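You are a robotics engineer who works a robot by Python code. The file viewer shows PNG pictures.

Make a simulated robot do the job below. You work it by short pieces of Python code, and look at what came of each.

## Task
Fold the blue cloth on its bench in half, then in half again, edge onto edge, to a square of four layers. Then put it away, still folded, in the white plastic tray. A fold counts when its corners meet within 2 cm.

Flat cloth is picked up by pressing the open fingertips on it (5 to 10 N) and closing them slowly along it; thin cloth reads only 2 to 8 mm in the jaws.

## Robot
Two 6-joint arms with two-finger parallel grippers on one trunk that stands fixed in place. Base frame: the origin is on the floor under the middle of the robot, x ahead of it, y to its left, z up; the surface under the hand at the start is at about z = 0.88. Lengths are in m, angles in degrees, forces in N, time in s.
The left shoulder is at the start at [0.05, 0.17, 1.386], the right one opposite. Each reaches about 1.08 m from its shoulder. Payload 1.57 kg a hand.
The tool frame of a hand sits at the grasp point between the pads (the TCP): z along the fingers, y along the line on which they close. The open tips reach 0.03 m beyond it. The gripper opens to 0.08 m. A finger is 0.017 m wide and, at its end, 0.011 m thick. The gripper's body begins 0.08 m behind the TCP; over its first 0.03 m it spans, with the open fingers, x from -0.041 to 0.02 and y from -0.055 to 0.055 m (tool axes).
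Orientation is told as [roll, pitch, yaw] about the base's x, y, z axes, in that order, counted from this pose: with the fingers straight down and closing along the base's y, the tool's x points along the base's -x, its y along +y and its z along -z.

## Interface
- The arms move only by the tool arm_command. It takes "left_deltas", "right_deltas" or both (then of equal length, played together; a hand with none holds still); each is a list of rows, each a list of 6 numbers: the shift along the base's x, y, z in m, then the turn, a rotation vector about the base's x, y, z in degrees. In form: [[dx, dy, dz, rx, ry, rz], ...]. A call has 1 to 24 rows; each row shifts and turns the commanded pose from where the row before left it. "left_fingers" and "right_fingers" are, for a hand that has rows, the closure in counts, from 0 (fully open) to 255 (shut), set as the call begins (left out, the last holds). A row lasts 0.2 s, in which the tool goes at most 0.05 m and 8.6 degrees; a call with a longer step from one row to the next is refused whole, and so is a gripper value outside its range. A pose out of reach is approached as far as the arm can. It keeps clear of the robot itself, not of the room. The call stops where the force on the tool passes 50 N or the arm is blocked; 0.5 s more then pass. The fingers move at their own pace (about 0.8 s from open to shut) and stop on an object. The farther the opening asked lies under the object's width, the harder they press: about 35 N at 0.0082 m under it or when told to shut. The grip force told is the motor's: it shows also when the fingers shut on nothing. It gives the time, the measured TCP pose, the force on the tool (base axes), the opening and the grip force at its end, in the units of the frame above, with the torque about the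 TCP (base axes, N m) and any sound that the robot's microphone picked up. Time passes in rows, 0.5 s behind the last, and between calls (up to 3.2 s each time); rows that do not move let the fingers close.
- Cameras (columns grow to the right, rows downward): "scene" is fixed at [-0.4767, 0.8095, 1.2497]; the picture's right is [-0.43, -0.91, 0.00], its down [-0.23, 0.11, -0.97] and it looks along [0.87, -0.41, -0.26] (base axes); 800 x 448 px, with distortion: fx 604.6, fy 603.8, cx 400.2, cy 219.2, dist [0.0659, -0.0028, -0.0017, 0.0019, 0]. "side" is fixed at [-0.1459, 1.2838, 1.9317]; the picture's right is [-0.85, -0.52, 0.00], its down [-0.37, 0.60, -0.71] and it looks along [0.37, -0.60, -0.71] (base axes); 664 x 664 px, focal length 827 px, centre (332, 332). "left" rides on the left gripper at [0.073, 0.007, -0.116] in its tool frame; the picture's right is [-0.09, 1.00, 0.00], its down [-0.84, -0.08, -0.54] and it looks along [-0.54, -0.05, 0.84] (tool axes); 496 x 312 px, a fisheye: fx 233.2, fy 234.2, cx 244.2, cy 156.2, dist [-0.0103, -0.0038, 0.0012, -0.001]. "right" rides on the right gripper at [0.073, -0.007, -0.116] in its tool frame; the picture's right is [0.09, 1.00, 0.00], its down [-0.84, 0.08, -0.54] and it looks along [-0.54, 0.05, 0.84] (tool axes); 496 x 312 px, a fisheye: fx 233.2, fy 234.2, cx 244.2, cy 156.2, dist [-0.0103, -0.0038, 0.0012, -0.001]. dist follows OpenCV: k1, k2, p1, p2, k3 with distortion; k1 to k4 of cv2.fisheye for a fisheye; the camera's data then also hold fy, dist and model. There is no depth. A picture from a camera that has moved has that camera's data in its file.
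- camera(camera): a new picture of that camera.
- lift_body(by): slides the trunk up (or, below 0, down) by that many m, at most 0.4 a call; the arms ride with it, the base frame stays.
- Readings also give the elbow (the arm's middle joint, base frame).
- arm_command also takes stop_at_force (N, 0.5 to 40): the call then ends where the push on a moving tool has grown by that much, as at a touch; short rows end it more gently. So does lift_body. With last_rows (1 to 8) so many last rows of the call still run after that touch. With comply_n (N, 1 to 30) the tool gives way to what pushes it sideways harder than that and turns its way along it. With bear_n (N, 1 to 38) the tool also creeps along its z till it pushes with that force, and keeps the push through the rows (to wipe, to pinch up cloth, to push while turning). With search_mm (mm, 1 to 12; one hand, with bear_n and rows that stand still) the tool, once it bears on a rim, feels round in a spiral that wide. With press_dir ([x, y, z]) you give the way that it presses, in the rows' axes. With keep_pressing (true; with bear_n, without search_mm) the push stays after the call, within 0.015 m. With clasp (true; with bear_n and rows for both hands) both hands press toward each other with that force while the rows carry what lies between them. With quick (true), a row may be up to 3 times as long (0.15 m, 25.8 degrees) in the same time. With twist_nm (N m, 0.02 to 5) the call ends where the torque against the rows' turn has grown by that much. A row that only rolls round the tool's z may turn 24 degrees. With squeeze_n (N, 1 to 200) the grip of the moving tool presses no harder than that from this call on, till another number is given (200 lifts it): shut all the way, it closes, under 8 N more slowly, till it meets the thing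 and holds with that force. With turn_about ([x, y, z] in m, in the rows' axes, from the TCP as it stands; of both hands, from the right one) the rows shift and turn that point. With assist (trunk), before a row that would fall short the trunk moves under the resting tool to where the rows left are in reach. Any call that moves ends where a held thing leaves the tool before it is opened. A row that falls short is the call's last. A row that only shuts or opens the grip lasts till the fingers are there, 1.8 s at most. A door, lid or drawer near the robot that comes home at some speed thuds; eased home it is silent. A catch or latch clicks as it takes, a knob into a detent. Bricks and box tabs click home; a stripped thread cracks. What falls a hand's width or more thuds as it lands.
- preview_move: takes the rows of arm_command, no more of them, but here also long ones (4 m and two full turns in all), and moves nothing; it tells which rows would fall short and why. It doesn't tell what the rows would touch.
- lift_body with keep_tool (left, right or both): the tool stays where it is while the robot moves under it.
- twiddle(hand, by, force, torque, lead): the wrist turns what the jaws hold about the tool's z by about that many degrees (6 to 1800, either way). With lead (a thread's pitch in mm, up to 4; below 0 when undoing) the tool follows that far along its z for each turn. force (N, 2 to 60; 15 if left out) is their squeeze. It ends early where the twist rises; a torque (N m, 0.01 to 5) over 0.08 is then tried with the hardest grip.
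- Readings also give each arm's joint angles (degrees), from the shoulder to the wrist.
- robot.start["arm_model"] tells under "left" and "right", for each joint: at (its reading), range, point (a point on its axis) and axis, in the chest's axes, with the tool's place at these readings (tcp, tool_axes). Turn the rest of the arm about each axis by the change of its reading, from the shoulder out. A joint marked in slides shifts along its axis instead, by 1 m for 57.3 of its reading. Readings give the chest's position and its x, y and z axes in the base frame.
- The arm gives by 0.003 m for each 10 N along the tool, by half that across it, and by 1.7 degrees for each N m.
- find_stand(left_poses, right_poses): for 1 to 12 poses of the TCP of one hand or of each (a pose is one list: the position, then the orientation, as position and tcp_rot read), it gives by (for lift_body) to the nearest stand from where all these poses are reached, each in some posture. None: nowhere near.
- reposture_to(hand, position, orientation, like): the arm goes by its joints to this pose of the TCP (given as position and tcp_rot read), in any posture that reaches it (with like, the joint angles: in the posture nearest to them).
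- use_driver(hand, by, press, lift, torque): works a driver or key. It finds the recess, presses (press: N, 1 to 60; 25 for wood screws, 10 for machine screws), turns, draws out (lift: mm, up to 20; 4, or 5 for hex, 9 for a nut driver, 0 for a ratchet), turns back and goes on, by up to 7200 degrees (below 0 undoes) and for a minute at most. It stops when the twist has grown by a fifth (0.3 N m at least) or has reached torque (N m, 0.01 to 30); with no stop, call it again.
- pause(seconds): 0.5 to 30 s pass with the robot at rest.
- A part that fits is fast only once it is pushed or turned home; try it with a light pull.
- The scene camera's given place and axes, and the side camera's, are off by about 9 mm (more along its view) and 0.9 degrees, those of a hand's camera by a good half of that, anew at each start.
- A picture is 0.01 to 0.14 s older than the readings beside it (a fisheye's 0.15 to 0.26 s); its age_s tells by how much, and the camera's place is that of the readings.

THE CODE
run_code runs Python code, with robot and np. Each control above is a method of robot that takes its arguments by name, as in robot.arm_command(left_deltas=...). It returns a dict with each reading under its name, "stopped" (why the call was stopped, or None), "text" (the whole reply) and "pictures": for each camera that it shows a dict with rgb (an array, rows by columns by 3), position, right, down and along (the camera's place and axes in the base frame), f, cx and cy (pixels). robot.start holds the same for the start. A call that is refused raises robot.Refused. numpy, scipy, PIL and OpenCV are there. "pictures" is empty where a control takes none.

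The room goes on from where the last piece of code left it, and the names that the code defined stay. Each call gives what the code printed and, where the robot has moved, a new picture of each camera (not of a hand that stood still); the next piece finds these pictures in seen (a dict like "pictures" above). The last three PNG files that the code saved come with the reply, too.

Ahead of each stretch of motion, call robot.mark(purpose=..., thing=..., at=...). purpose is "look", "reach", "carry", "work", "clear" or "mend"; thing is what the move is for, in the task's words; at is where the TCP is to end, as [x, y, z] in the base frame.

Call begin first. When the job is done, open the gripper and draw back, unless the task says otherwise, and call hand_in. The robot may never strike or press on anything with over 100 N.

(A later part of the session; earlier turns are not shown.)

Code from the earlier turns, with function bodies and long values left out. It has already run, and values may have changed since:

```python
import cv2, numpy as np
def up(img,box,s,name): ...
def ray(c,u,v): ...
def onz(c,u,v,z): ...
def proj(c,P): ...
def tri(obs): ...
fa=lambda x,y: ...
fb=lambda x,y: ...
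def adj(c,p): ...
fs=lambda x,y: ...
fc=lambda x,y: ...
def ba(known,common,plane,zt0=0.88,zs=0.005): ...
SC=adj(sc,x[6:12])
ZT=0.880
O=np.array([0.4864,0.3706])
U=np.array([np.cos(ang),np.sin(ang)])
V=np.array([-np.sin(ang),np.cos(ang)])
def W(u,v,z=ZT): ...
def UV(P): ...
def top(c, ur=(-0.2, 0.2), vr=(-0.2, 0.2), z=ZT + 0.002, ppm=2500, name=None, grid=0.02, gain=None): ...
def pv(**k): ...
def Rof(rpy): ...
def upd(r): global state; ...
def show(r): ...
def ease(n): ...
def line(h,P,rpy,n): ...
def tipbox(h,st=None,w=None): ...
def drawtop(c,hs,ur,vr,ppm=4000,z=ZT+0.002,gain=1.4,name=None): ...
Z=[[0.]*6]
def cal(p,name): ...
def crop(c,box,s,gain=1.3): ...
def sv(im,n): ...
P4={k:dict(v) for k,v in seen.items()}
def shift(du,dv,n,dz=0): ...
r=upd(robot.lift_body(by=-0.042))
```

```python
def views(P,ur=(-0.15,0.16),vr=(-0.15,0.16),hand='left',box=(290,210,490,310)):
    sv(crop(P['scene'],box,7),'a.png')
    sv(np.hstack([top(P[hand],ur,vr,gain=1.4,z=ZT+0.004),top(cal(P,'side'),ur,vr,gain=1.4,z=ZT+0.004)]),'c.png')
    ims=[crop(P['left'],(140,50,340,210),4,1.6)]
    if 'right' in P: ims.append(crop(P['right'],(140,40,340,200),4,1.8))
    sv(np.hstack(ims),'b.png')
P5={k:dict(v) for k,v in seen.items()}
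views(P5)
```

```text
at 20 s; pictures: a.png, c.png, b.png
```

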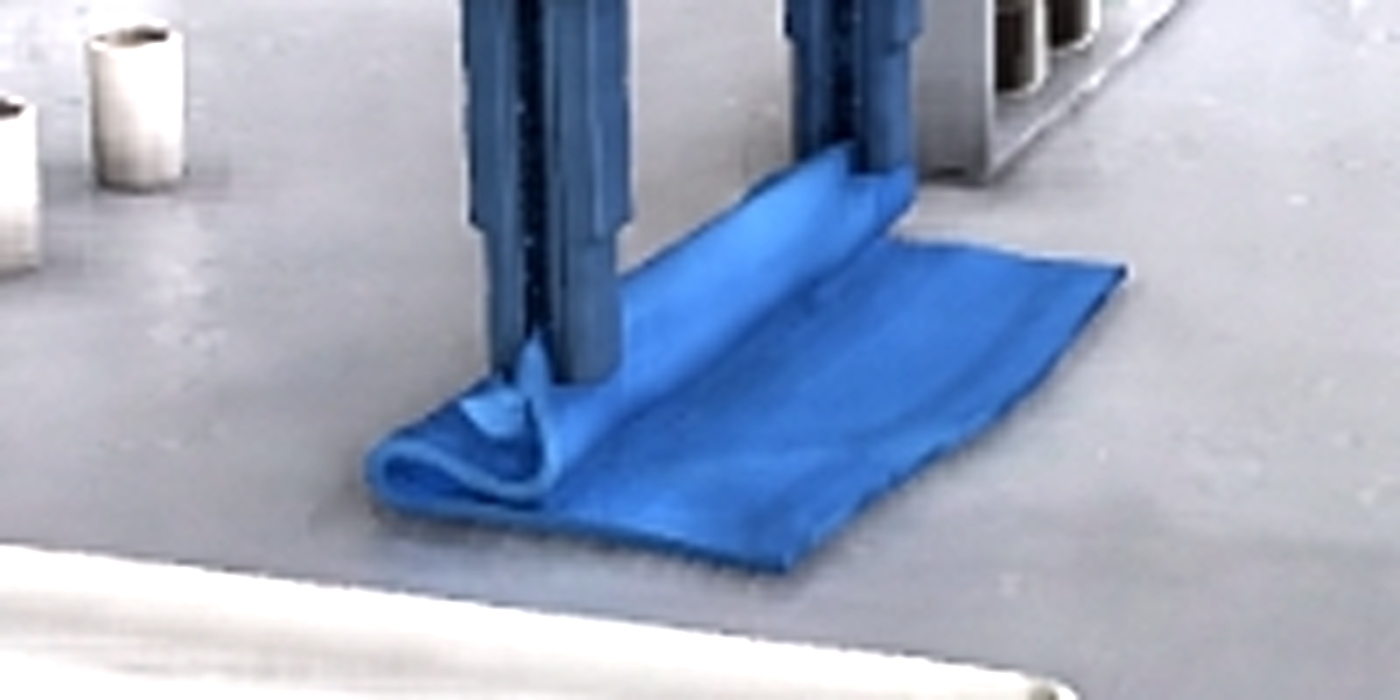

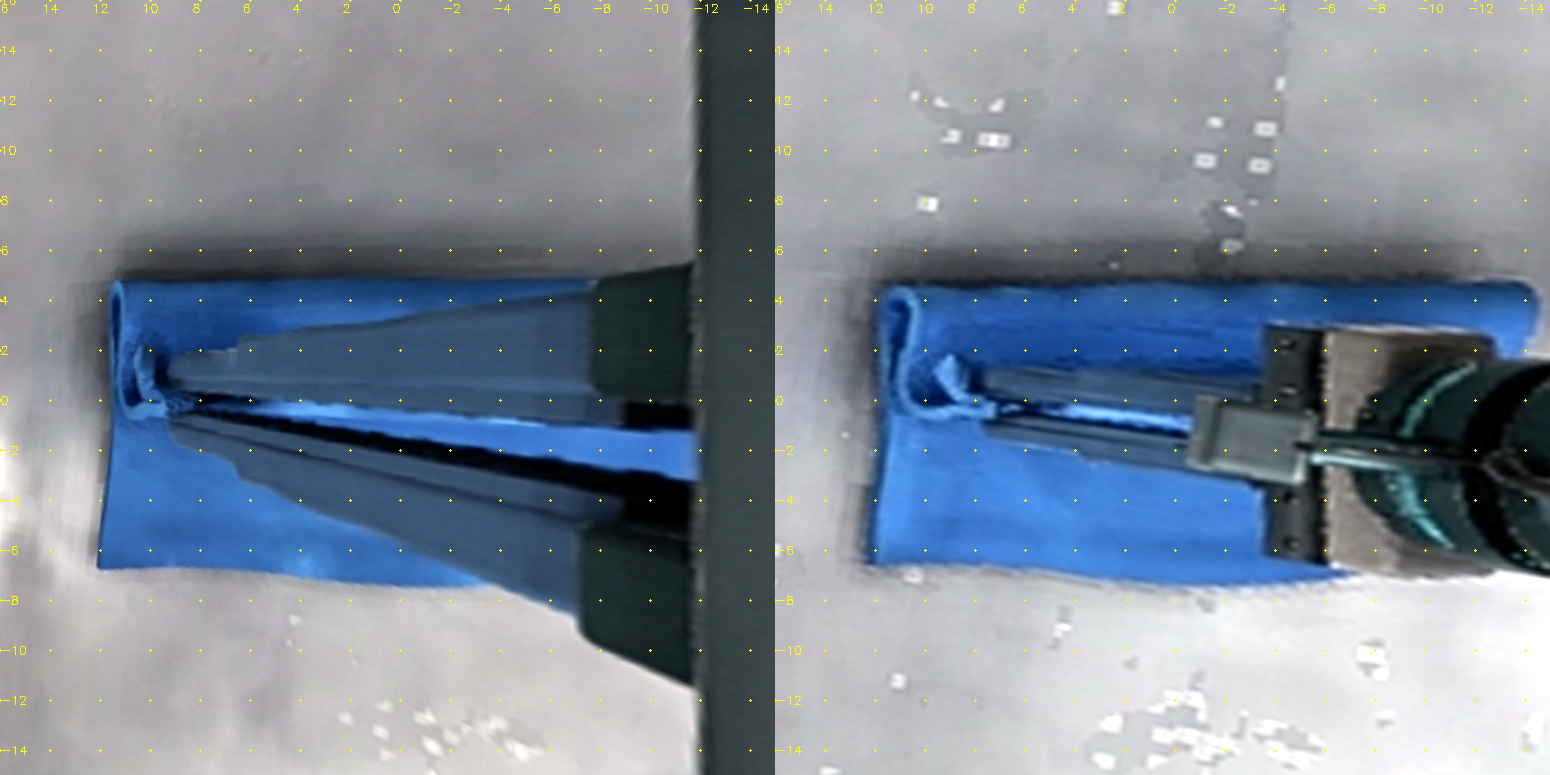

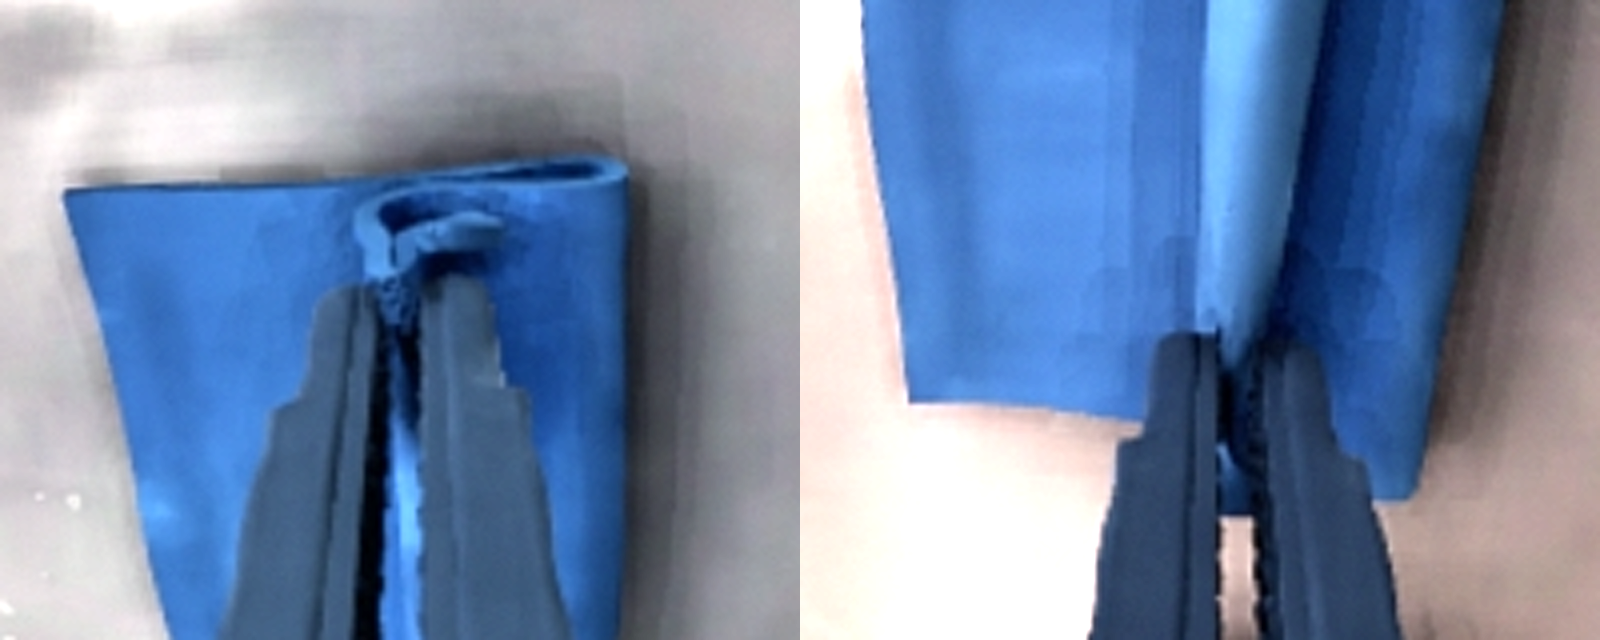

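```python
r=upd(robot.arm_command(left_deltas=shift(-0.018,0.001,3),right_deltas=shift(-0.019,-0.001,3)));show(r)
r=upd(robot.lift_body(by=-0.015));show(r)
r=upd(robot.arm_command(left_deltas=Z*2+shift(-0.016,0,3),right_deltas=Z*2+shift(-0.016,0,3),left_fingers=120,right_fingers=120));show(r)
```

```text
stopped: None t 21.0 chest z 1.1664
left uvz [-0.0153  0.0979  0.9449] rot [-0.1, -0.2, -48.7] F [1.1, -1.7, -0.1] T [-0.03, 0.0, 0.01] open 0.0054 gf 20.1 q [36.3, 0.0, 0.2, 2.5, 0.3, -90.0, -84.9]
right uvz [-0.0135 -0.0945  0.9452] rot [-0.2, -0.3, -48.4] F [-0.8, 1.5, 1.1] T [0.01, 0.02, 0.03] open 0.0052 gf 19.4 q [-43.4, 0.0, 6.9, 8.6, -0.3, -90.2, 92.0]
stopped: None t 21.9 chest z 1.1511
left uvz [-0.0135  0.0987  0.9306] rot [-0.2, -0.2, -48.7] F [1.9, -1.5, 0.2] T [-0.06, -0.02, -0.04] open 0.0054 gf 20.2 q [36.4, 0.0, 0.2, 2.5, 0.3, -90.1, -85.0]
right uvz [-0.0149 -0.0942  0.9311] rot [-0.3, -0.3, -48.4] F [-1.2, 1.5, -0.1] T [0.02, 0.03, -0.03] open 0.0052 gf 20.0 q [-43.4, 0.0, 6.9, 8.6, -0.3, -90.2, 92.0]
stopped: None t 24.0 chest z 1.1513
left uvz [-0.0307  0.0976  0.9303] rot [0.2, -0.1, -48.6] F [-0.4, -0.3, 0.3] T [-0.02, -0.02, 0.01] open 0.0423 gf 0.0 q [36.1, 0.0, 0.1, 1.5, 0.1, -89.7, -84.7]
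right uvz [-0.0292 -0.094   0.9307] rot [-0.3, -0.3, -48.4] F [-0.1, -0.2, -0.1] T [-0.03, 0.0, 0.02] open 0.0421 gf 0.1 q [-43.5, 0.0, 6.4, 8.2, -0.3, -90.2, 92.0]
at 24 s; pictures: scene, right, left, side
```

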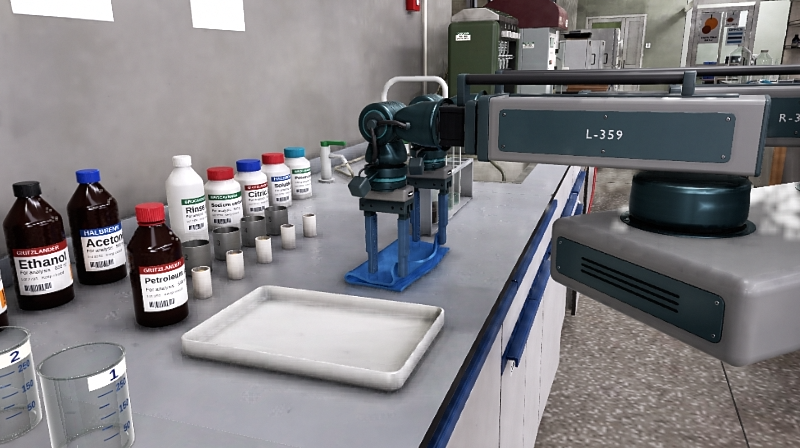

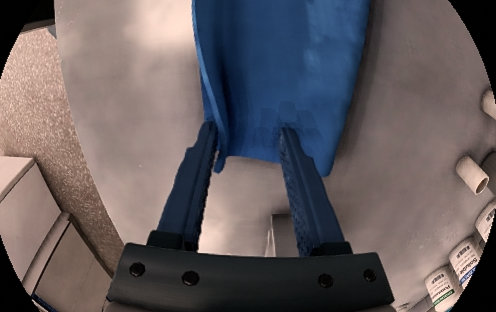

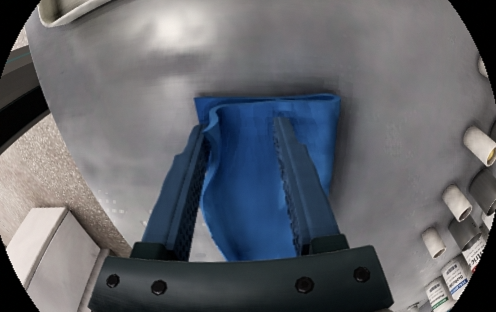

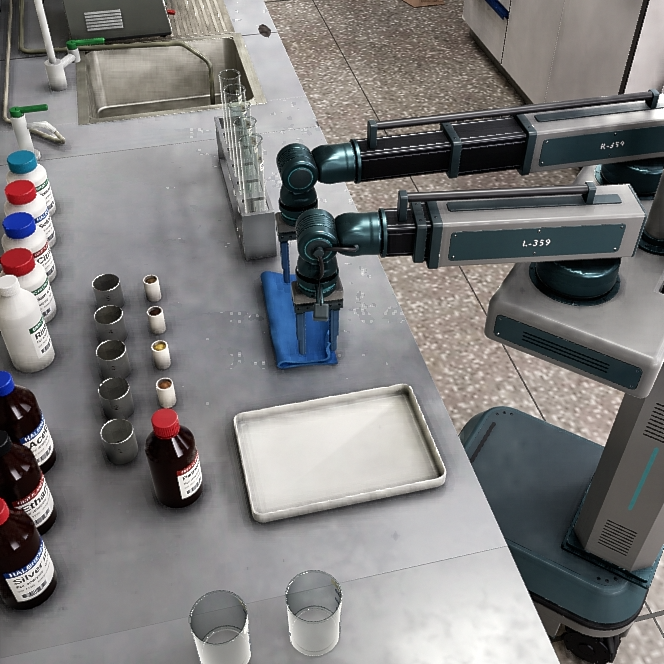

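```python
P6={k:dict(v) for k,v in seen.items()}
views(P6)
```

```text
at 24 s; pictures: a.png, c.png, b.png
```

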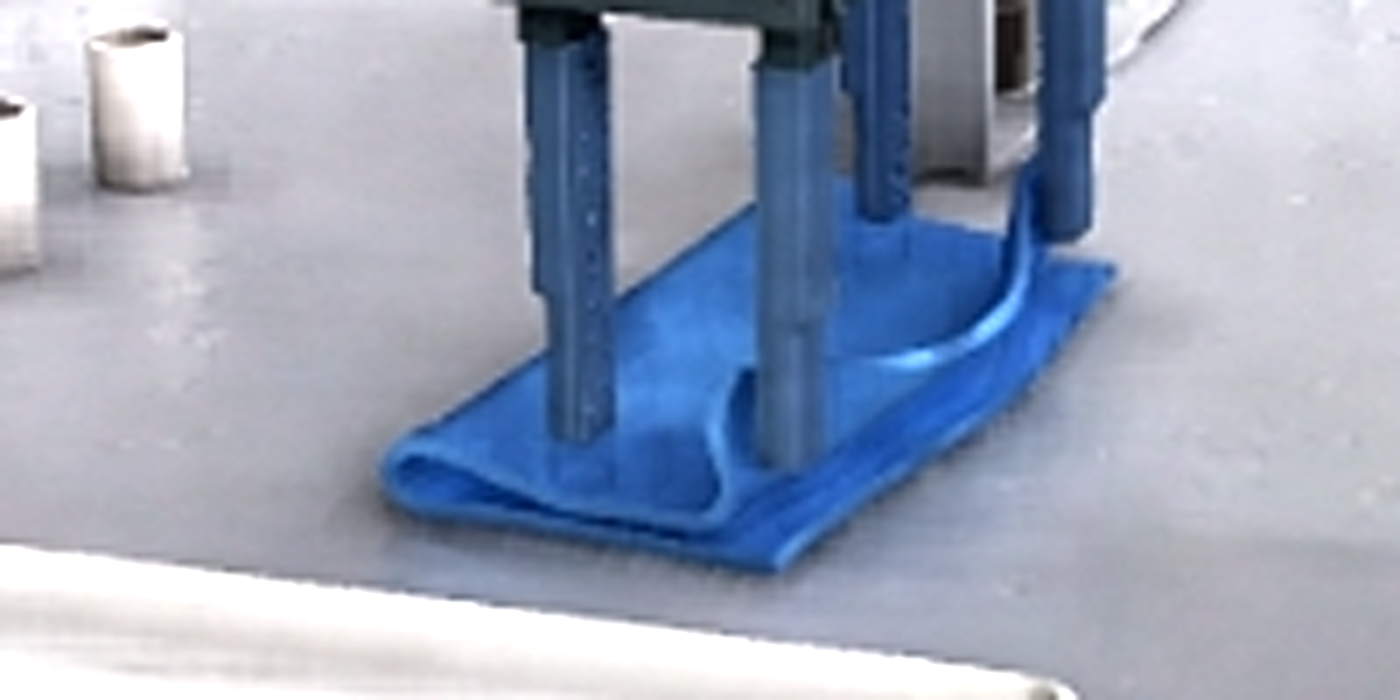

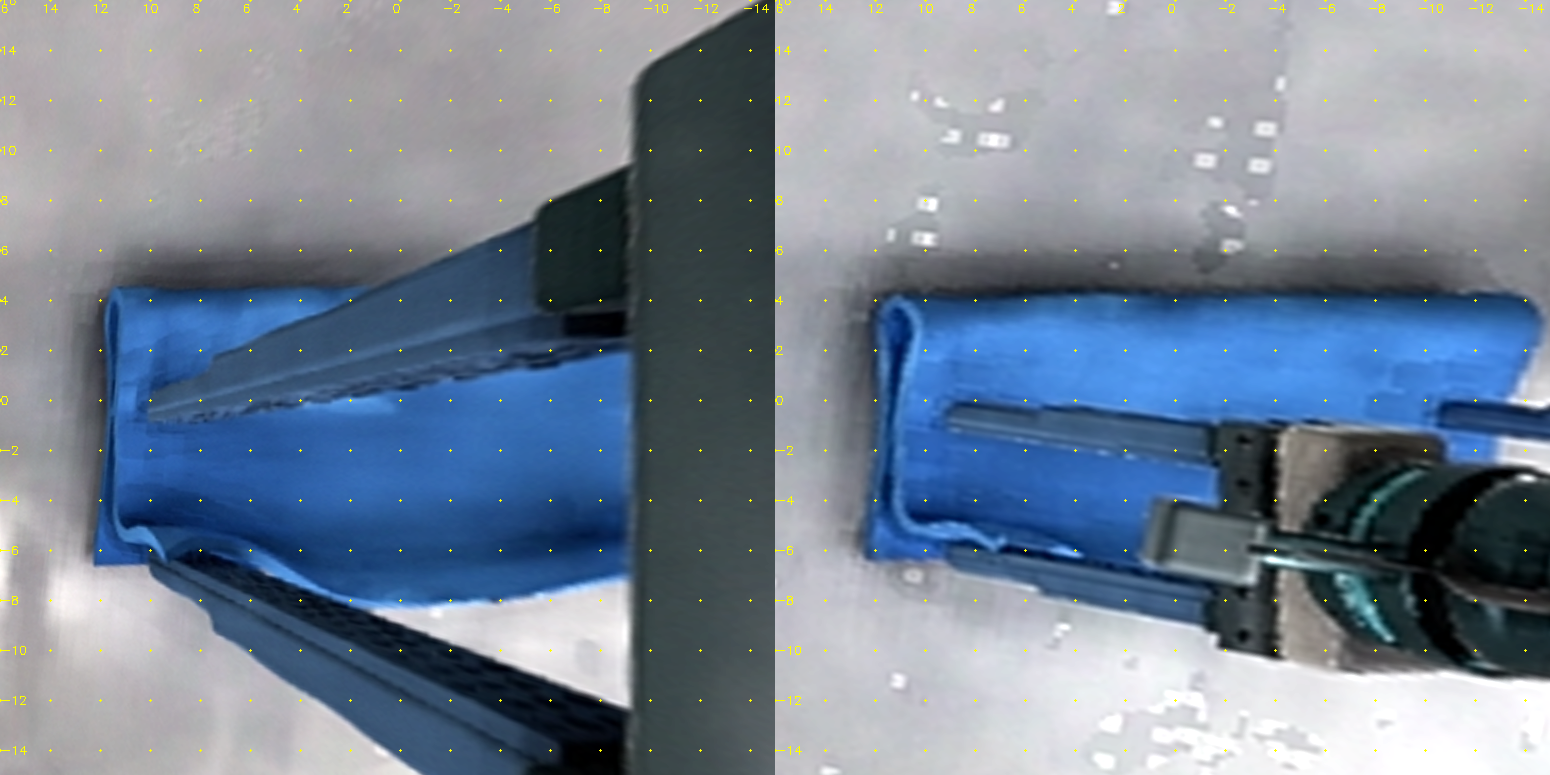

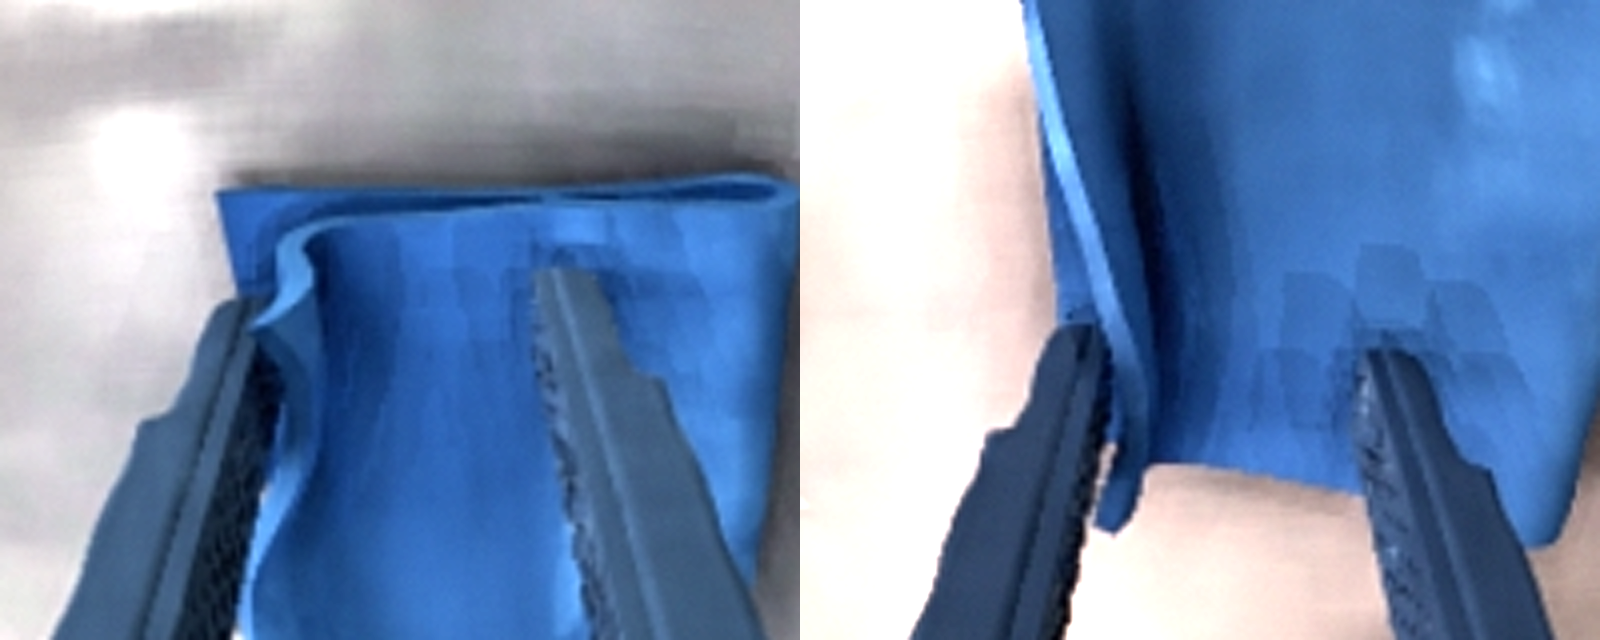

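```python
def onv(c,u,v,vv):
    o,d=ray(c,u,v);t=(vv-(o[:2]-O)@V)/(d[:2]@V);return UV(o+t*d)
prof=[(780,565),(700,553),(600,536),(500,520),(430,512),(400,500),(387,478),(395,455),(420,445),(460,458),(510,485),(560,506),(620,518),(680,525),(710,518),(724,495),(720,460),(712,430),(720,395),(738,370)]
Q=np.array([onv(SC,290+x/7-0.5,210+y/7-0.5,0.12) for x,y in prof])
s=np.r_[0,np.cumsum(np.linalg.norm(np.diff(Q,axis=0),axis=1))]
print(np.c_[Q,s])
f7=lambda x,y:(290+x/7-0.5,210+y/7-0.5)
fl=lambda x,y:(140+x/4-0.5,50+y/4-0.5)
fr=lambda x,y:(140+(x-800)/4-0.5,40+y/4-0.5)
for nm,a,b in[('top corner L',(738,370),(252,325)),('bottom corner L',(780,565),(218,190)),('bend',(720,505),(290,235))]:
    P,e=tri([(SC,*f7(*a)),(P6['left'],*fl(*b))]);print(nm,UV(P),e)
P,e=tri([(SC,*f7(1030,165)),(P6['right'],*fr(1110,530))]);print('top R',UV(P),e)
print('bottom R',UV(onz(SC,*f7(1115,265),0.883)))
```

```text
[[-0.0647  0.12    0.8827  0.    ]
 [-0.0444  0.12    0.8827  0.0204]
 [-0.0185  0.12    0.8831  0.0463]
 [ 0.008   0.12    0.8833  0.0727]
 [ 0.0268  0.12    0.8826  0.0916]
 [ 0.0349  0.12    0.8845  0.0999]
 [ 0.0383  0.12    0.8897  0.1061]
 [ 0.0359  0.12    0.8959  0.1127]
 [ 0.029   0.12    0.8994  0.1205]
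 [ 0.0183  0.12    0.8976  0.1313]
 [ 0.0051  0.12    0.8926  0.1455]
 [-0.0081  0.12    0.8892  0.1591]
 [-0.0238  0.12    0.8884  0.1748]
 [-0.0393  0.12    0.8889  0.1903]
 [-0.0471  0.12    0.8918  0.1986]
 [-0.0507  0.12    0.898   0.2058]
 [-0.0498  0.12    0.9065  0.2144]
 [-0.0479  0.12    0.9136  0.2217]
 [-0.05    0.12    0.9225  0.2309]
 [-0.0547  0.12    0.9292  0.239 ]]
top corner L [-0.0531  0.1158  0.9278] [0.0003, 0.0003]
bottom corner L [-0.0658  0.1228  0.8839] [0.0002, 0.0002]
bend [-0.0502  0.1176  0.8952] [0.0016, 0.0016]
top R [-0.0429 -0.1188  0.9136] [0.0041, 0.0041]
bottom R [-0.0627 -0.1243  0.883 ]
at 24 s; pictures: none, as the robot has not moved
```

```python
import time
class Rod:
    def __init__(s,X,ell=0.012,mu=0.7,muc=0.7,gap=0.005,z0=0.8828):
        s.X=X.copy();s.V=np.zeros_like(X);s.N=len(X);s.ds=0.24/(s.N-1)
        s.B=9.81/s.ds*ell**3;s.mu=mu;s.muc=muc;s.gap=gap;s.z0=z0;s.anch=X[:,0].copy();s.grip=None
    def step(s,T,p1=None):
        dt=1.5e-4;n=int(T/dt);N=s.N;ds=s.ds
        if s.grip is not None:
            p0=s.X[s.grip].copy();dp=np.zeros(2) if p1 is None else np.array(p1)
        idx=np.arange(N)
        for i in range(n):
            X=s.X;E=X[1:]-X[:-1];l=np.sqrt((E*E).sum(1));t=E/l[:,None]
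            F=np.zeros_like(X);f=(2e7*(l-ds))[:,None]*t;F[:-1]+=f;F[1:]-=f
            th=np.arctan2(t[:-1,0]*t[1:,1]-t[:-1,1]*t[1:,0],(t[:-1]*t[1:]).sum(1));M=s.B*th/ds
            nn=np.stack([-t[:,1],t[:,0]],1)/l[:,None];q=np.zeros(N-1);q[:-1]+=M;q[1:]-=M
            f=q[:,None]*nn;F[1:]+=f;F[:-1]-=f
            F[:,1]-=9.81
            k=np.argmax(t[:,0]<0) if (t[:,0]<0).any() else N
            topl=idx>k+1
            pen=s.z0+s.gap*topl-X[:,1];Nn=np.where(pen>0,np.maximum(3e5*pen-200*s.V[:,1],0),0);F[:,1]+=Nn
            lim=np.where(topl,s.muc,s.mu)*Nn;ft=np.clip(-3e5*(X[:,0]-s.anch),-lim,lim);s.anch=X[:,0]+ft/3e5;F[:,0]+=ft
            s.V+=dt*(F-18*s.V);s.X=X+dt*s.V
            if s.grip is not None:
                a=min(1,(i+1)/(0.7*n));a=a*a*(3-2*a);s.X[s.grip]=p0+dp*a;s.V[s.grip]=0
    def over(s):
        # overshoot of top edge past bottom edge if the top layer were laid out from its lowest point
        X=s.X;t=np.diff(X,axis=0);k=np.argmax(t[:,0]<0)
        j=min(s.N-1,k+11);return X[0,0]-(X[j,0]-(s.N-1-j)*s.ds), X[k,0], (X[k+4:,1].min()-s.z0-s.gap)
N=49
ss=np.linspace(0,s[-1],N);X0=np.stack([np.interp(ss,s,Q[:,0]),np.interp(ss,s,Q[:,2])],1)
def plot(Xs,name):
    im=np.full((500,1200,3),255,np.uint8);cols=[(0,0,0),(255,0,0),(0,160,0),(0,0,255),(200,0,200),(0,170,170),(200,140,0),(120,120,120)]
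    for i,X in enumerate(Xs):
        cv2.polylines(im,[np.stack([(0.1-X[:,0])*5000,480-(X[:,1]-0.88)*5000],1).astype(np.int32)],False,cols[i%8],2)
    sv(im,name)
Xs=[X0];t0=time.time()
for ell in(0.010,0.012,0.014):
    R=Rod(X0,ell=ell);R.grip=np.arange(42,49);R.step(0.6);Xs.append(R.X);print(ell,R.over())
print(time.time()-t0);plot(Xs,'a.png')
```

```text
0.01 (np.float64(0.022660997286590906), np.float64(0.04091207605796559), np.float64(-6.988418919639649e-05))
0.012 (np.float64(0.022259340773711847), np.float64(0.040521853368075685), np.float64(-6.354086767268018e-05))
0.014 (np.float64(0.02238127969391658), np.float64(0.03989009947299949), np.float64(-7.847382592462548e-05))
2.2386434078216553
at 24 s; pictures: a.png
```

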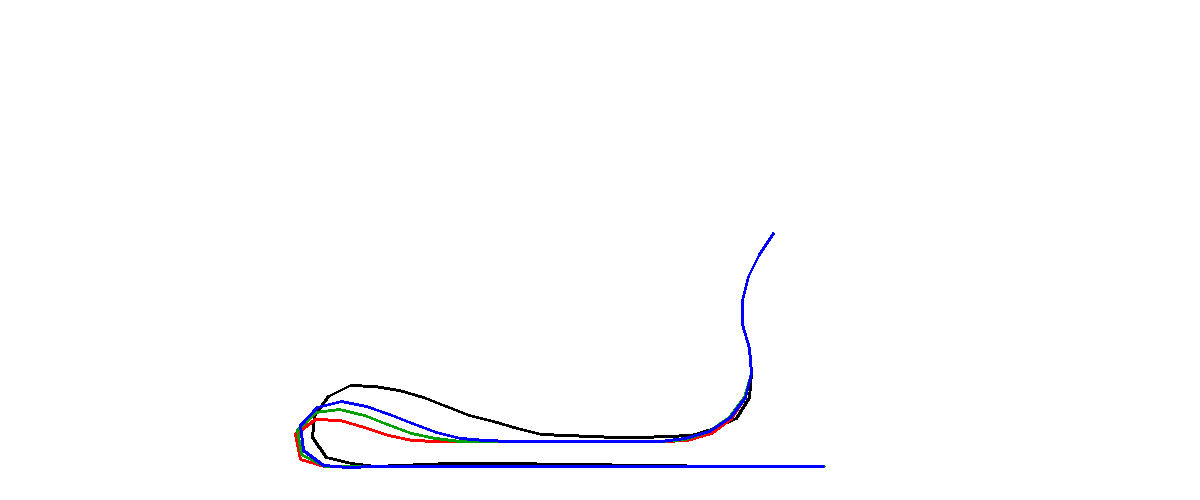

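```python
Xg=X0.copy();Xg[42:,0]=X0[42,0];Xg[42:,1]=X0[42,1]+0.005*np.arange(7)
Xs=[X0]
for muc in(0.5,1.0):
  for plan in([(0.028,0)],[(0,0.012),(0.036,0)],[(0,0.025),(0.046,0)],[(0,0.012),(0.045,0)]):
    R=Rod(Xg,ell=0.017,muc=muc);R.grip=np.arange(42,49);R.step(0.3);out=[np.round(R.over(),4)]
    for p in plan: R.step(0.7,p);out.append(np.round(R.over(),4))
    print(muc,plan,out[-1],R.X[0,0])
    if muc==1.0:Xs.append(R.X)
plot(Xs,'a.png')
```

```text
0.5 [(0.028, 0)] [-0.0051  0.0527 -0.0002] -0.06466960430109715
0.5 [(0, 0.012), (0.036, 0)] [ 0.0283  0.0362 -0.0003] -0.06466931908561015
0.5 [(0, 0.025), (0.046, 0)] [ 0.0386  0.0311 -0.0002] -0.06466941618784741
0.5 [(0, 0.012), (0.045, 0)] [ 0.0283  0.0362 -0.0004] -0.06466929702920682
1.0 [(0.028, 0)] [ 0.0218  0.0392 -0.0005] -0.06470862624747283
1.0 [(0, 0.012), (0.036, 0)] [ 0.0276  0.0365 -0.0003] -0.06470901545290299
1.0 [(0, 0.025), (0.046, 0)] [ 0.0377  0.0315 -0.0002] -0.06470911109958496
1.0 [(0, 0.012), (0.045, 0)] [ 0.0276  0.0365 -0.0004] -0.06470900735546559
at 24 s; pictures: a.png
```

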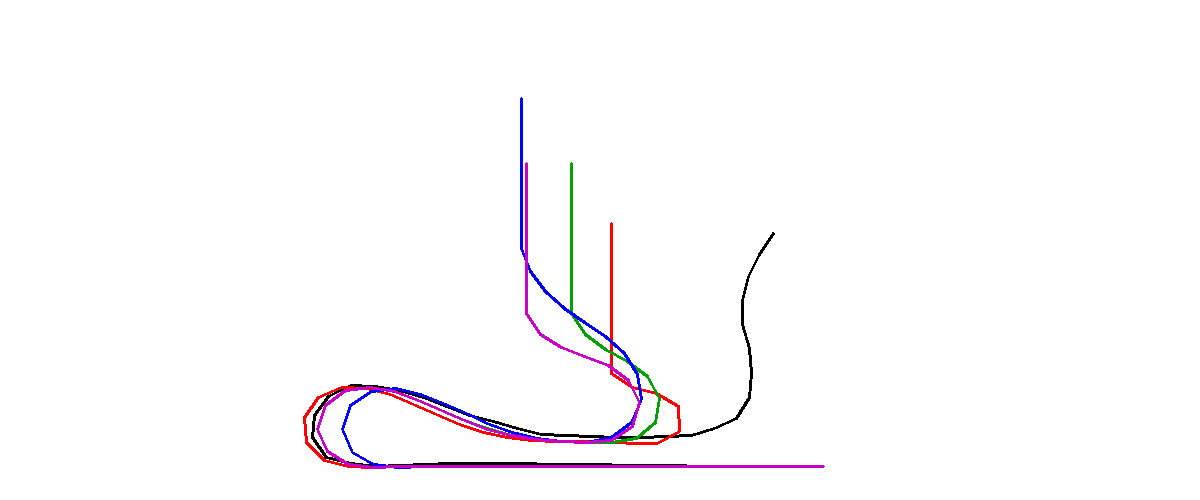

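```python
Xs=[X0]
for muc in(0.5,1.2):
  for plan in([(0,0.06),(0.06,0),(0,-0.03),(-0.02,0),(0,-0.025),(-0.02,0)],[(0,0.055),(0.05,0),(0,-0.03),(-0.015,0),(0,-0.022),(-0.015,0)],[(0,0.07),(0.055,0),(0,-0.04),(-0.02,0),(0,-0.025),(-0.015,0)]):
    R=Rod(Xg,ell=0.017,muc=muc);R.grip=np.arange(42,49);R.step(0.2);out=[];Xs=[X0]
    for p in plan: R.step(0.6,p);out.append(np.round(R.over(),3));Xs.append(R.X)
    print(muc,plan,'\n  ',[(float(o[0]),float(o[2])) for o in out],R.X[0,0])
plot(Xs,'a.png')
```

```text
0.5 [(0, 0.06), (0.06, 0), (0, -0.03), (-0.02, 0), (0, -0.025), (-0.02, 0)] 
   [(0.067, 0.004), (0.002, 0.013), (-0.032, 0.014), (-0.002, 0.007), (-0.014, -0.0), (0.005, -0.0)] -0.06467167629313425
0.5 [(0, 0.055), (0.05, 0), (0, -0.03), (-0.015, 0), (0, -0.022), (-0.015, 0)] 
   [(0.068, 0.001), (0.034, 0.002), (-0.015, 0.006), (0.006, 0.001), (0.002, -0.001), (0.003, -0.0)] -0.06467142977575038
0.5 [(0, 0.07), (0.055, 0), (0, -0.04), (-0.02, 0), (0, -0.025), (-0.015, 0)] 
   [(0.067, 0.011), (-0.007, 0.019), (-0.025, 0.013), (0.006, 0.005), (0.002, -0.0), (0.005, -0.0)] -0.06467228435271274
1.2 [(0, 0.06), (0.06, 0), (0, -0.03), (-0.02, 0), (0, -0.025), (-0.02, 0)] 
   [(0.067, 0.004), (0.002, 0.013), (-0.032, 0.014), (-0.003, 0.007), (-0.005, -0.0), (0.004, -0.0)] -0.06471595393417061
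1.2 [(0, 0.055), (0.05, 0), (0, -0.03), (-0.015, 0), (0, -0.022), (-0.015, 0)] 
   [(0.067, 0.001), (0.066, -0.0), (0.069, -0.0), (0.069, -0.0), (0.069, -0.0), (0.069, -0.0)] -0.06471401060540141
1.2 [(0, 0.07), (0.055, 0), (0, -0.04), (-0.02, 0), (0, -0.025), (-0.015, 0)] 
   [(0.067, 0.011), (-0.007, 0.019), (-0.025, 0.013), (0.006, 0.005), (0.005, -0.0), (0.005, -0.0)] -0.06471650787198524
at 24 s; pictures: a.png
```

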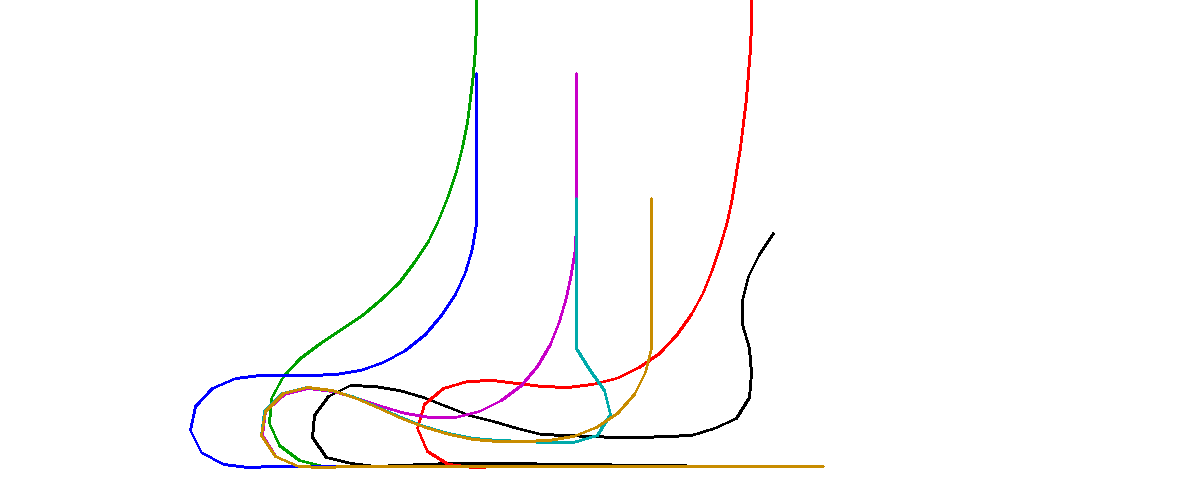

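```python
robot.mark(purpose='mend',thing='blue cloth, top edge laid 2 cm too far',at=list(map(float,W(-0.03,0.098,0.93))))
r=upd(robot.arm_command(left_deltas=Z*3,right_deltas=Z*3,left_fingers=255,right_fingers=255));show(r)
```

```text
stopped: None t 26.7 chest z 1.1511
left uvz [-0.0303  0.0979  0.9301] rot [-0.1, -0.1, -48.7] F [1.0, 0.2, 0.6] T [-0.01, 0.0, 0.0] open 0.0028 gf 19.4 q [36.1, 0.0, 0.2, 1.6, 0.1, -90.0, -84.7]
right uvz [-0.0288 -0.0945  0.9309] rot [-0.2, -0.2, -48.6] F [-0.9, -1.0, 0.2] T [0.02, -0.02, -0.01] open 0.0028 gf 21.7 q [-43.3, 0.0, 6.4, 8.2, -0.1, -90.0, 91.9]
at 27 s; pictures: scene, right, left, side
```

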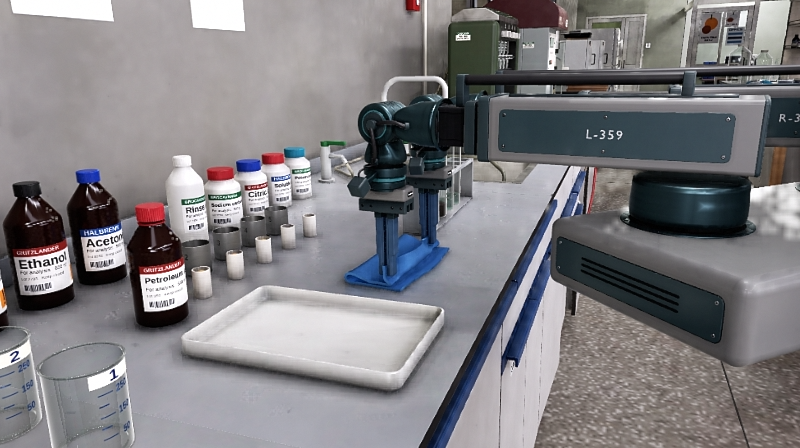

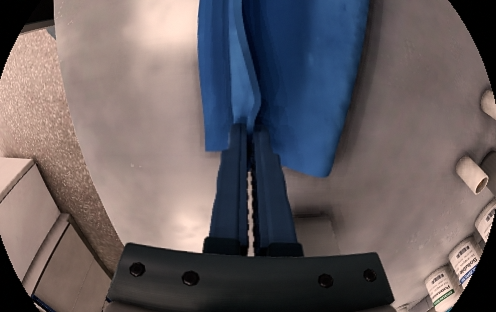

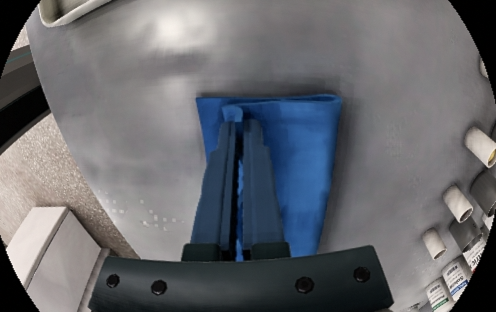

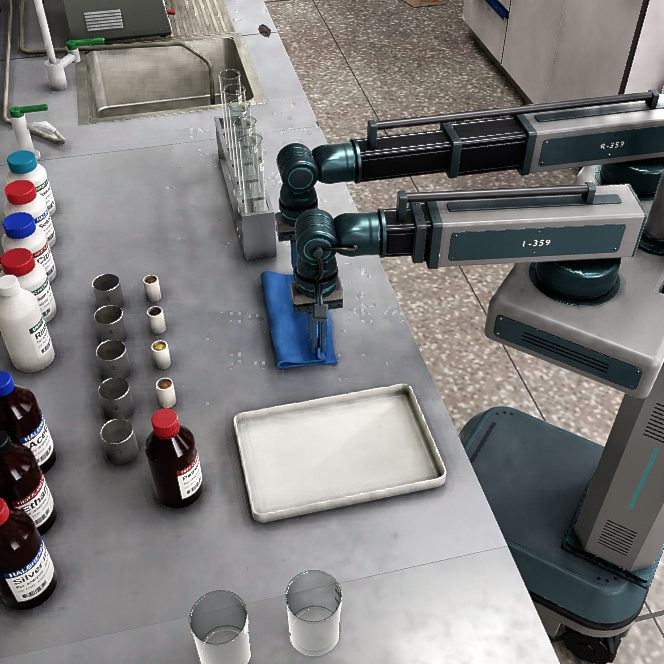

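```python
P7={k:dict(v) for k,v in seen.items()}
views(P7)
def prof_view(P,vv=0.12,ur=(-0.11,0.09),zr=(0.87,0.98),name='c.png',cam='scene'):
    c=cal(P,cam);ppm=6500
    us=np.arange(ur[1],ur[0],-1/ppm);zs=np.arange(zr[1],zr[0],-1/ppm)
    zz,uu=np.meshgrid(zs,us,indexing='ij')
    Pw=np.stack([O[0]+uu*U[0]+vv*V[0],O[1]+uu*U[1]+vv*V[1],zz],-1)
    px=proj(c,Pw[::8,::8].reshape(-1,3)).reshape(*Pw[::8,::8].shape[:2],2).astype(np.float32)
    gy,gx=np.meshgrid(np.arange(len(zs))/8,np.arange(len(us))/8,indexing='ij')
    from scipy.ndimage import map_coordinates as mc
    mx=mc(px[...,0],[gy,gx],order=1,mode='nearest').astype(np.float32);my=mc(px[...,1],[gy,gx],order=1,mode='nearest').astype(np.float32)
    im=np.clip(cv2.remap(np.ascontiguousarray(c['rgb']),mx,my,cv2.INTER_CUBIC)*1.4,0,255).astype(np.uint8)
    for a in np.arange(np.ceil(ur[0]*100),ur[1]*100):
        xx=int((ur[1]-a/100)*ppm);cv2.putText(im,'%d'%a,(xx-8,12),0,0.45,(255,255,0),1)
        for b in np.arange(np.ceil(zr[0]*100),zr[1]*100):
            y=int((zr[1]-b/100)*ppm);cv2.circle(im,(xx,y),1,(255,255,0),-1);cv2.putText(im,'%d'%b,(0,y+4),0,0.45,(255,255,0),1)
    sv(im,name)
prof_view(P7)
```

```text
at 27 s; pictures: a.png, b.png, c.png
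```

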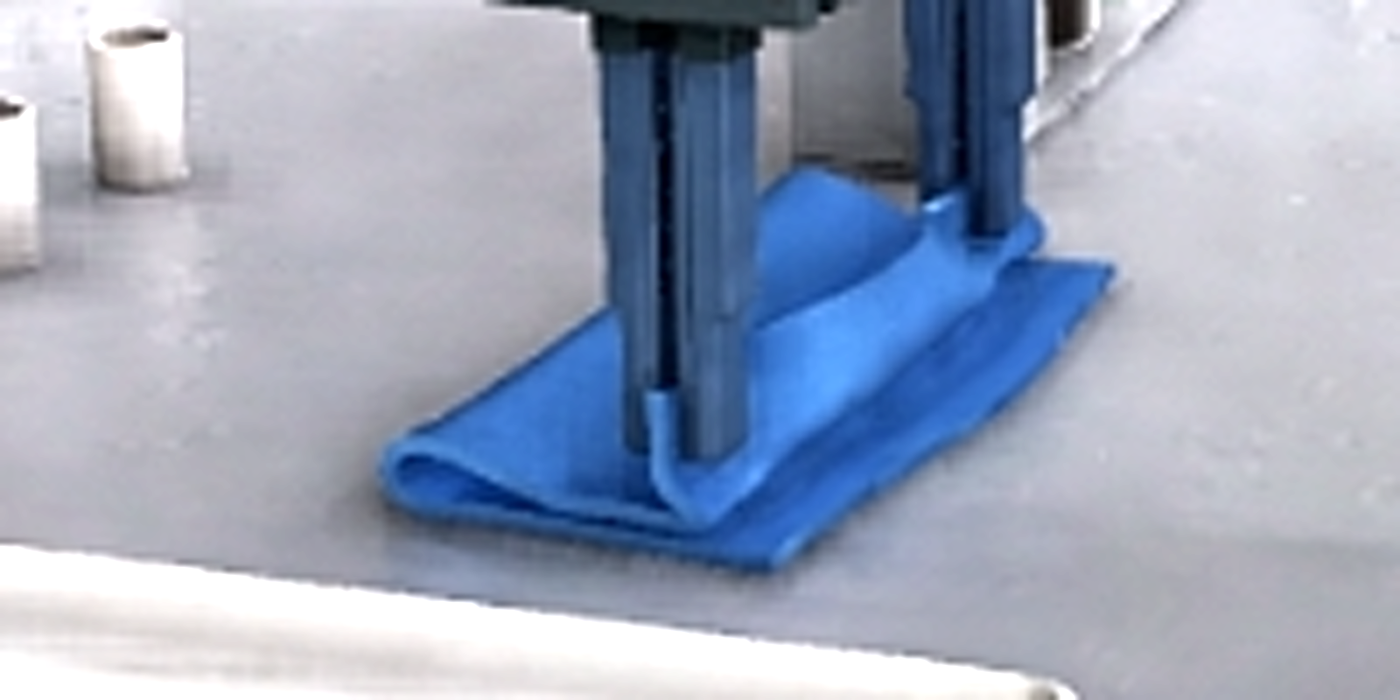

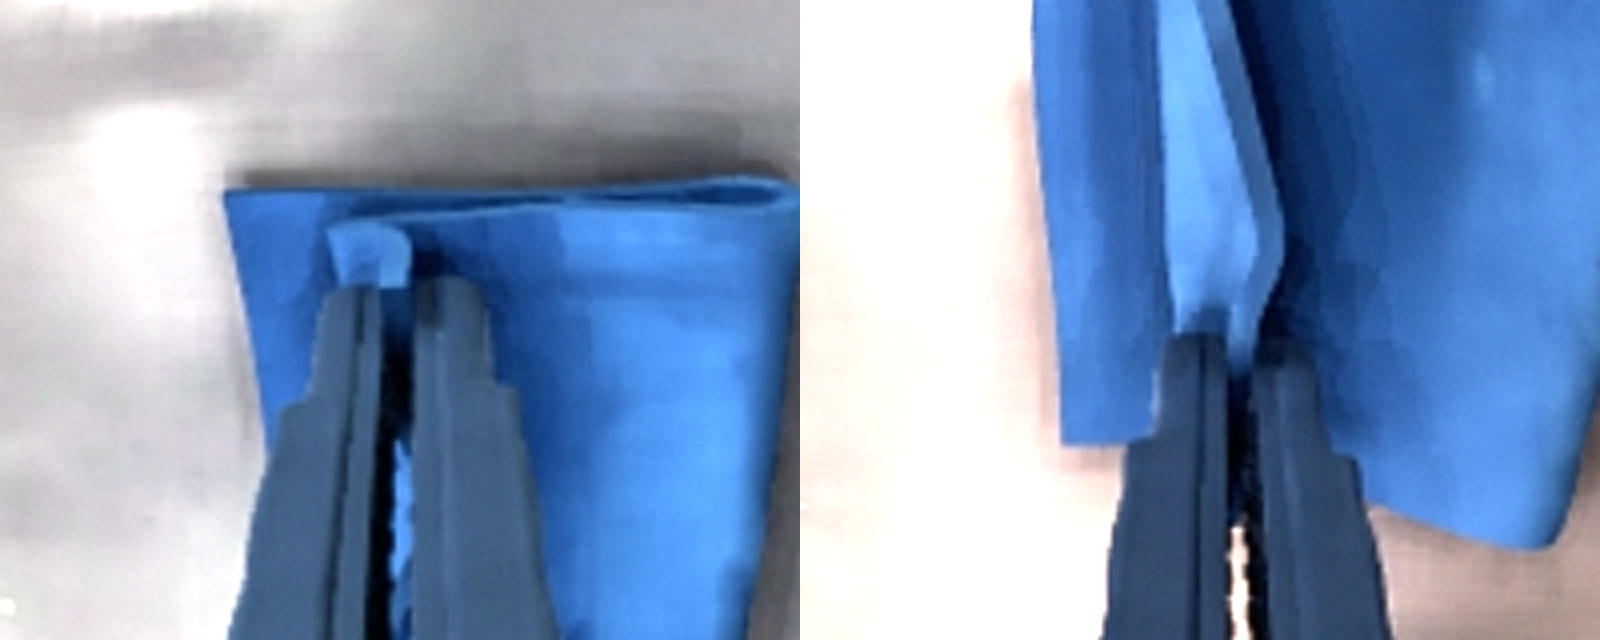

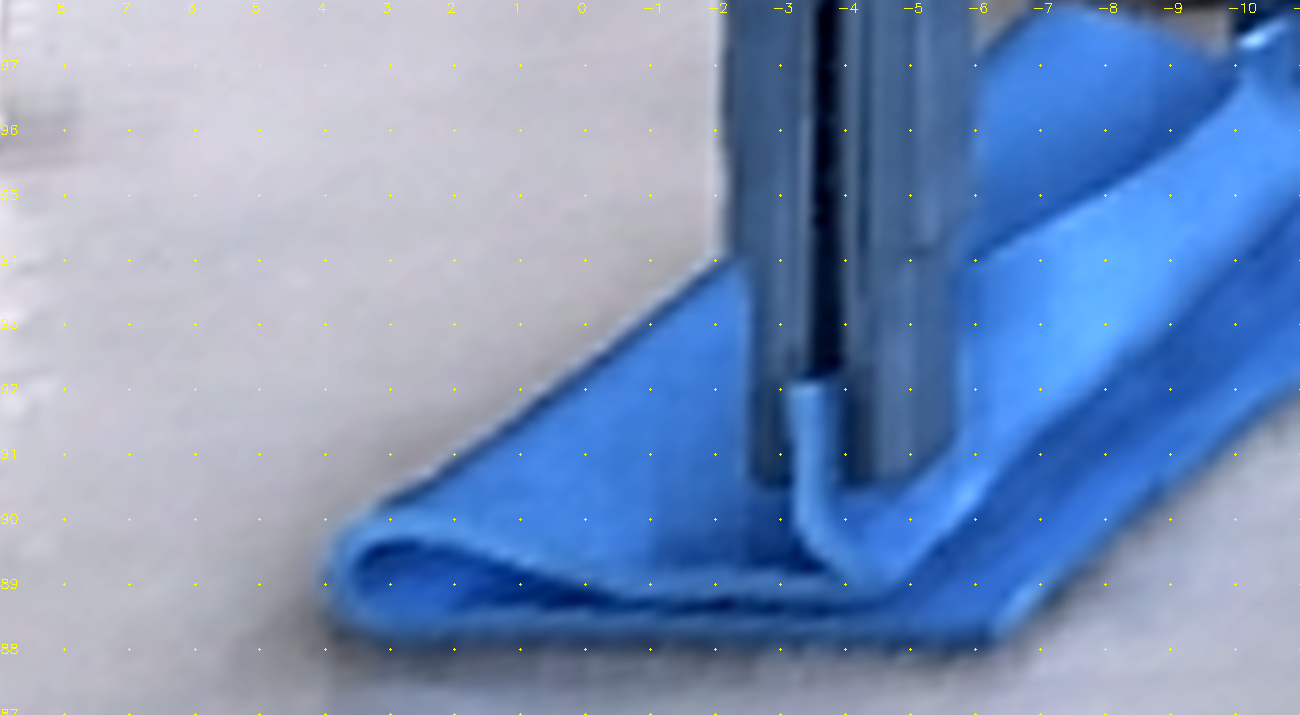

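```python
pr=np.array([(-0.063,.8828),(0.028,.8828),(0.036,.8855),(0.0385,.890),(0.036,.896),(0.029,.899),(0.018,.8975),(0.005,.8925),(-0.008,.889),(-0.024,.888),(-0.040,.888),(-0.045,.8905),(-0.041,.896),(-0.030,.9005),(-0.030,.9205)])
s1=np.r_[0,np.cumsum(np.linalg.norm(np.diff(pr,axis=0),axis=1))];print(s1[-1])
ss=np.linspace(0,s1[-1],N);X1=np.stack([np.interp(ss,s1,pr[:,0]),np.interp(ss,s1,pr[:,1])],1)
for muc in(1.5,):
  for plan in([(0,0.075),(0.03,0),(0,-0.04),(-0.02,0),(0,-0.03),(-0.014,0)],[(0,0.07),(0.035,0),(0,-0.035),(-0.022,0),(0,-0.03),(-0.017,0)],[(0,0.075),(0.03,0),(0,-0.07),(-0.034,0)],[(0,0.075),(0.02,0),(0,-0.05),(-0.018,0),(0,-0.02)]):
    R=Rod(X1,ell=0.017,muc=muc);R.grip=np.arange(44,49);R.step(0.2);out=[np.round(R.over(),3)];Xs=[X1]
    for p in plan: R.step(0.6,p);out.append(np.round(R.over(),3));Xs.append(R.X)
    print(muc,plan,'\n  ',[(float(o[0]),float(o[2])) for o in out],R.X[0,0])
    if plan[0][1]==0.075 and len(plan)==6: plot(Xs,'a.png')
    if len(plan)==4: plot(Xs,'b.png')
```

```text
0.23350701976209312
1.5 [(0, 0.075), (0.03, 0), (0, -0.04), (-0.02, 0), (0, -0.03), (-0.014, 0)] 
   [(0.02, -0.0), (0.027, 0.016), (-0.015, 0.021), (-0.024, 0.011), (0.007, 0.001), (0.008, -0.001), (0.008, -0.0)] -0.06541819568220407
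1.5 [(0, 0.07), (0.035, 0), (0, -0.035), (-0.022, 0), (0, -0.03), (-0.017, 0)] 
   [(0.02, -0.0), (0.027, 0.015), (-0.024, 0.022), (-0.032, 0.012), (0.002, 0.003), (0.003, -0.0), (0.003, -0.0)] -0.06541788634111836
1.5 [(0, 0.075), (0.03, 0), (0, -0.07), (-0.034, 0)] 
   [(0.02, -0.0), (0.027, 0.016), (-0.015, 0.021), (-0.027, -0.0), (-0.004, -0.0)] -0.065418738482125
1.5 [(0, 0.075), (0.02, 0), (0, -0.05), (-0.018, 0), (0, -0.02)] 
   [(0.02, -0.0), (0.027, 0.016), (-0.002, 0.02), (-0.01, -0.0), (0.005, -0.0), (0.005, -0.0)] -0.06541833763136455
at 27 s; pictures: a.png, b.png
```

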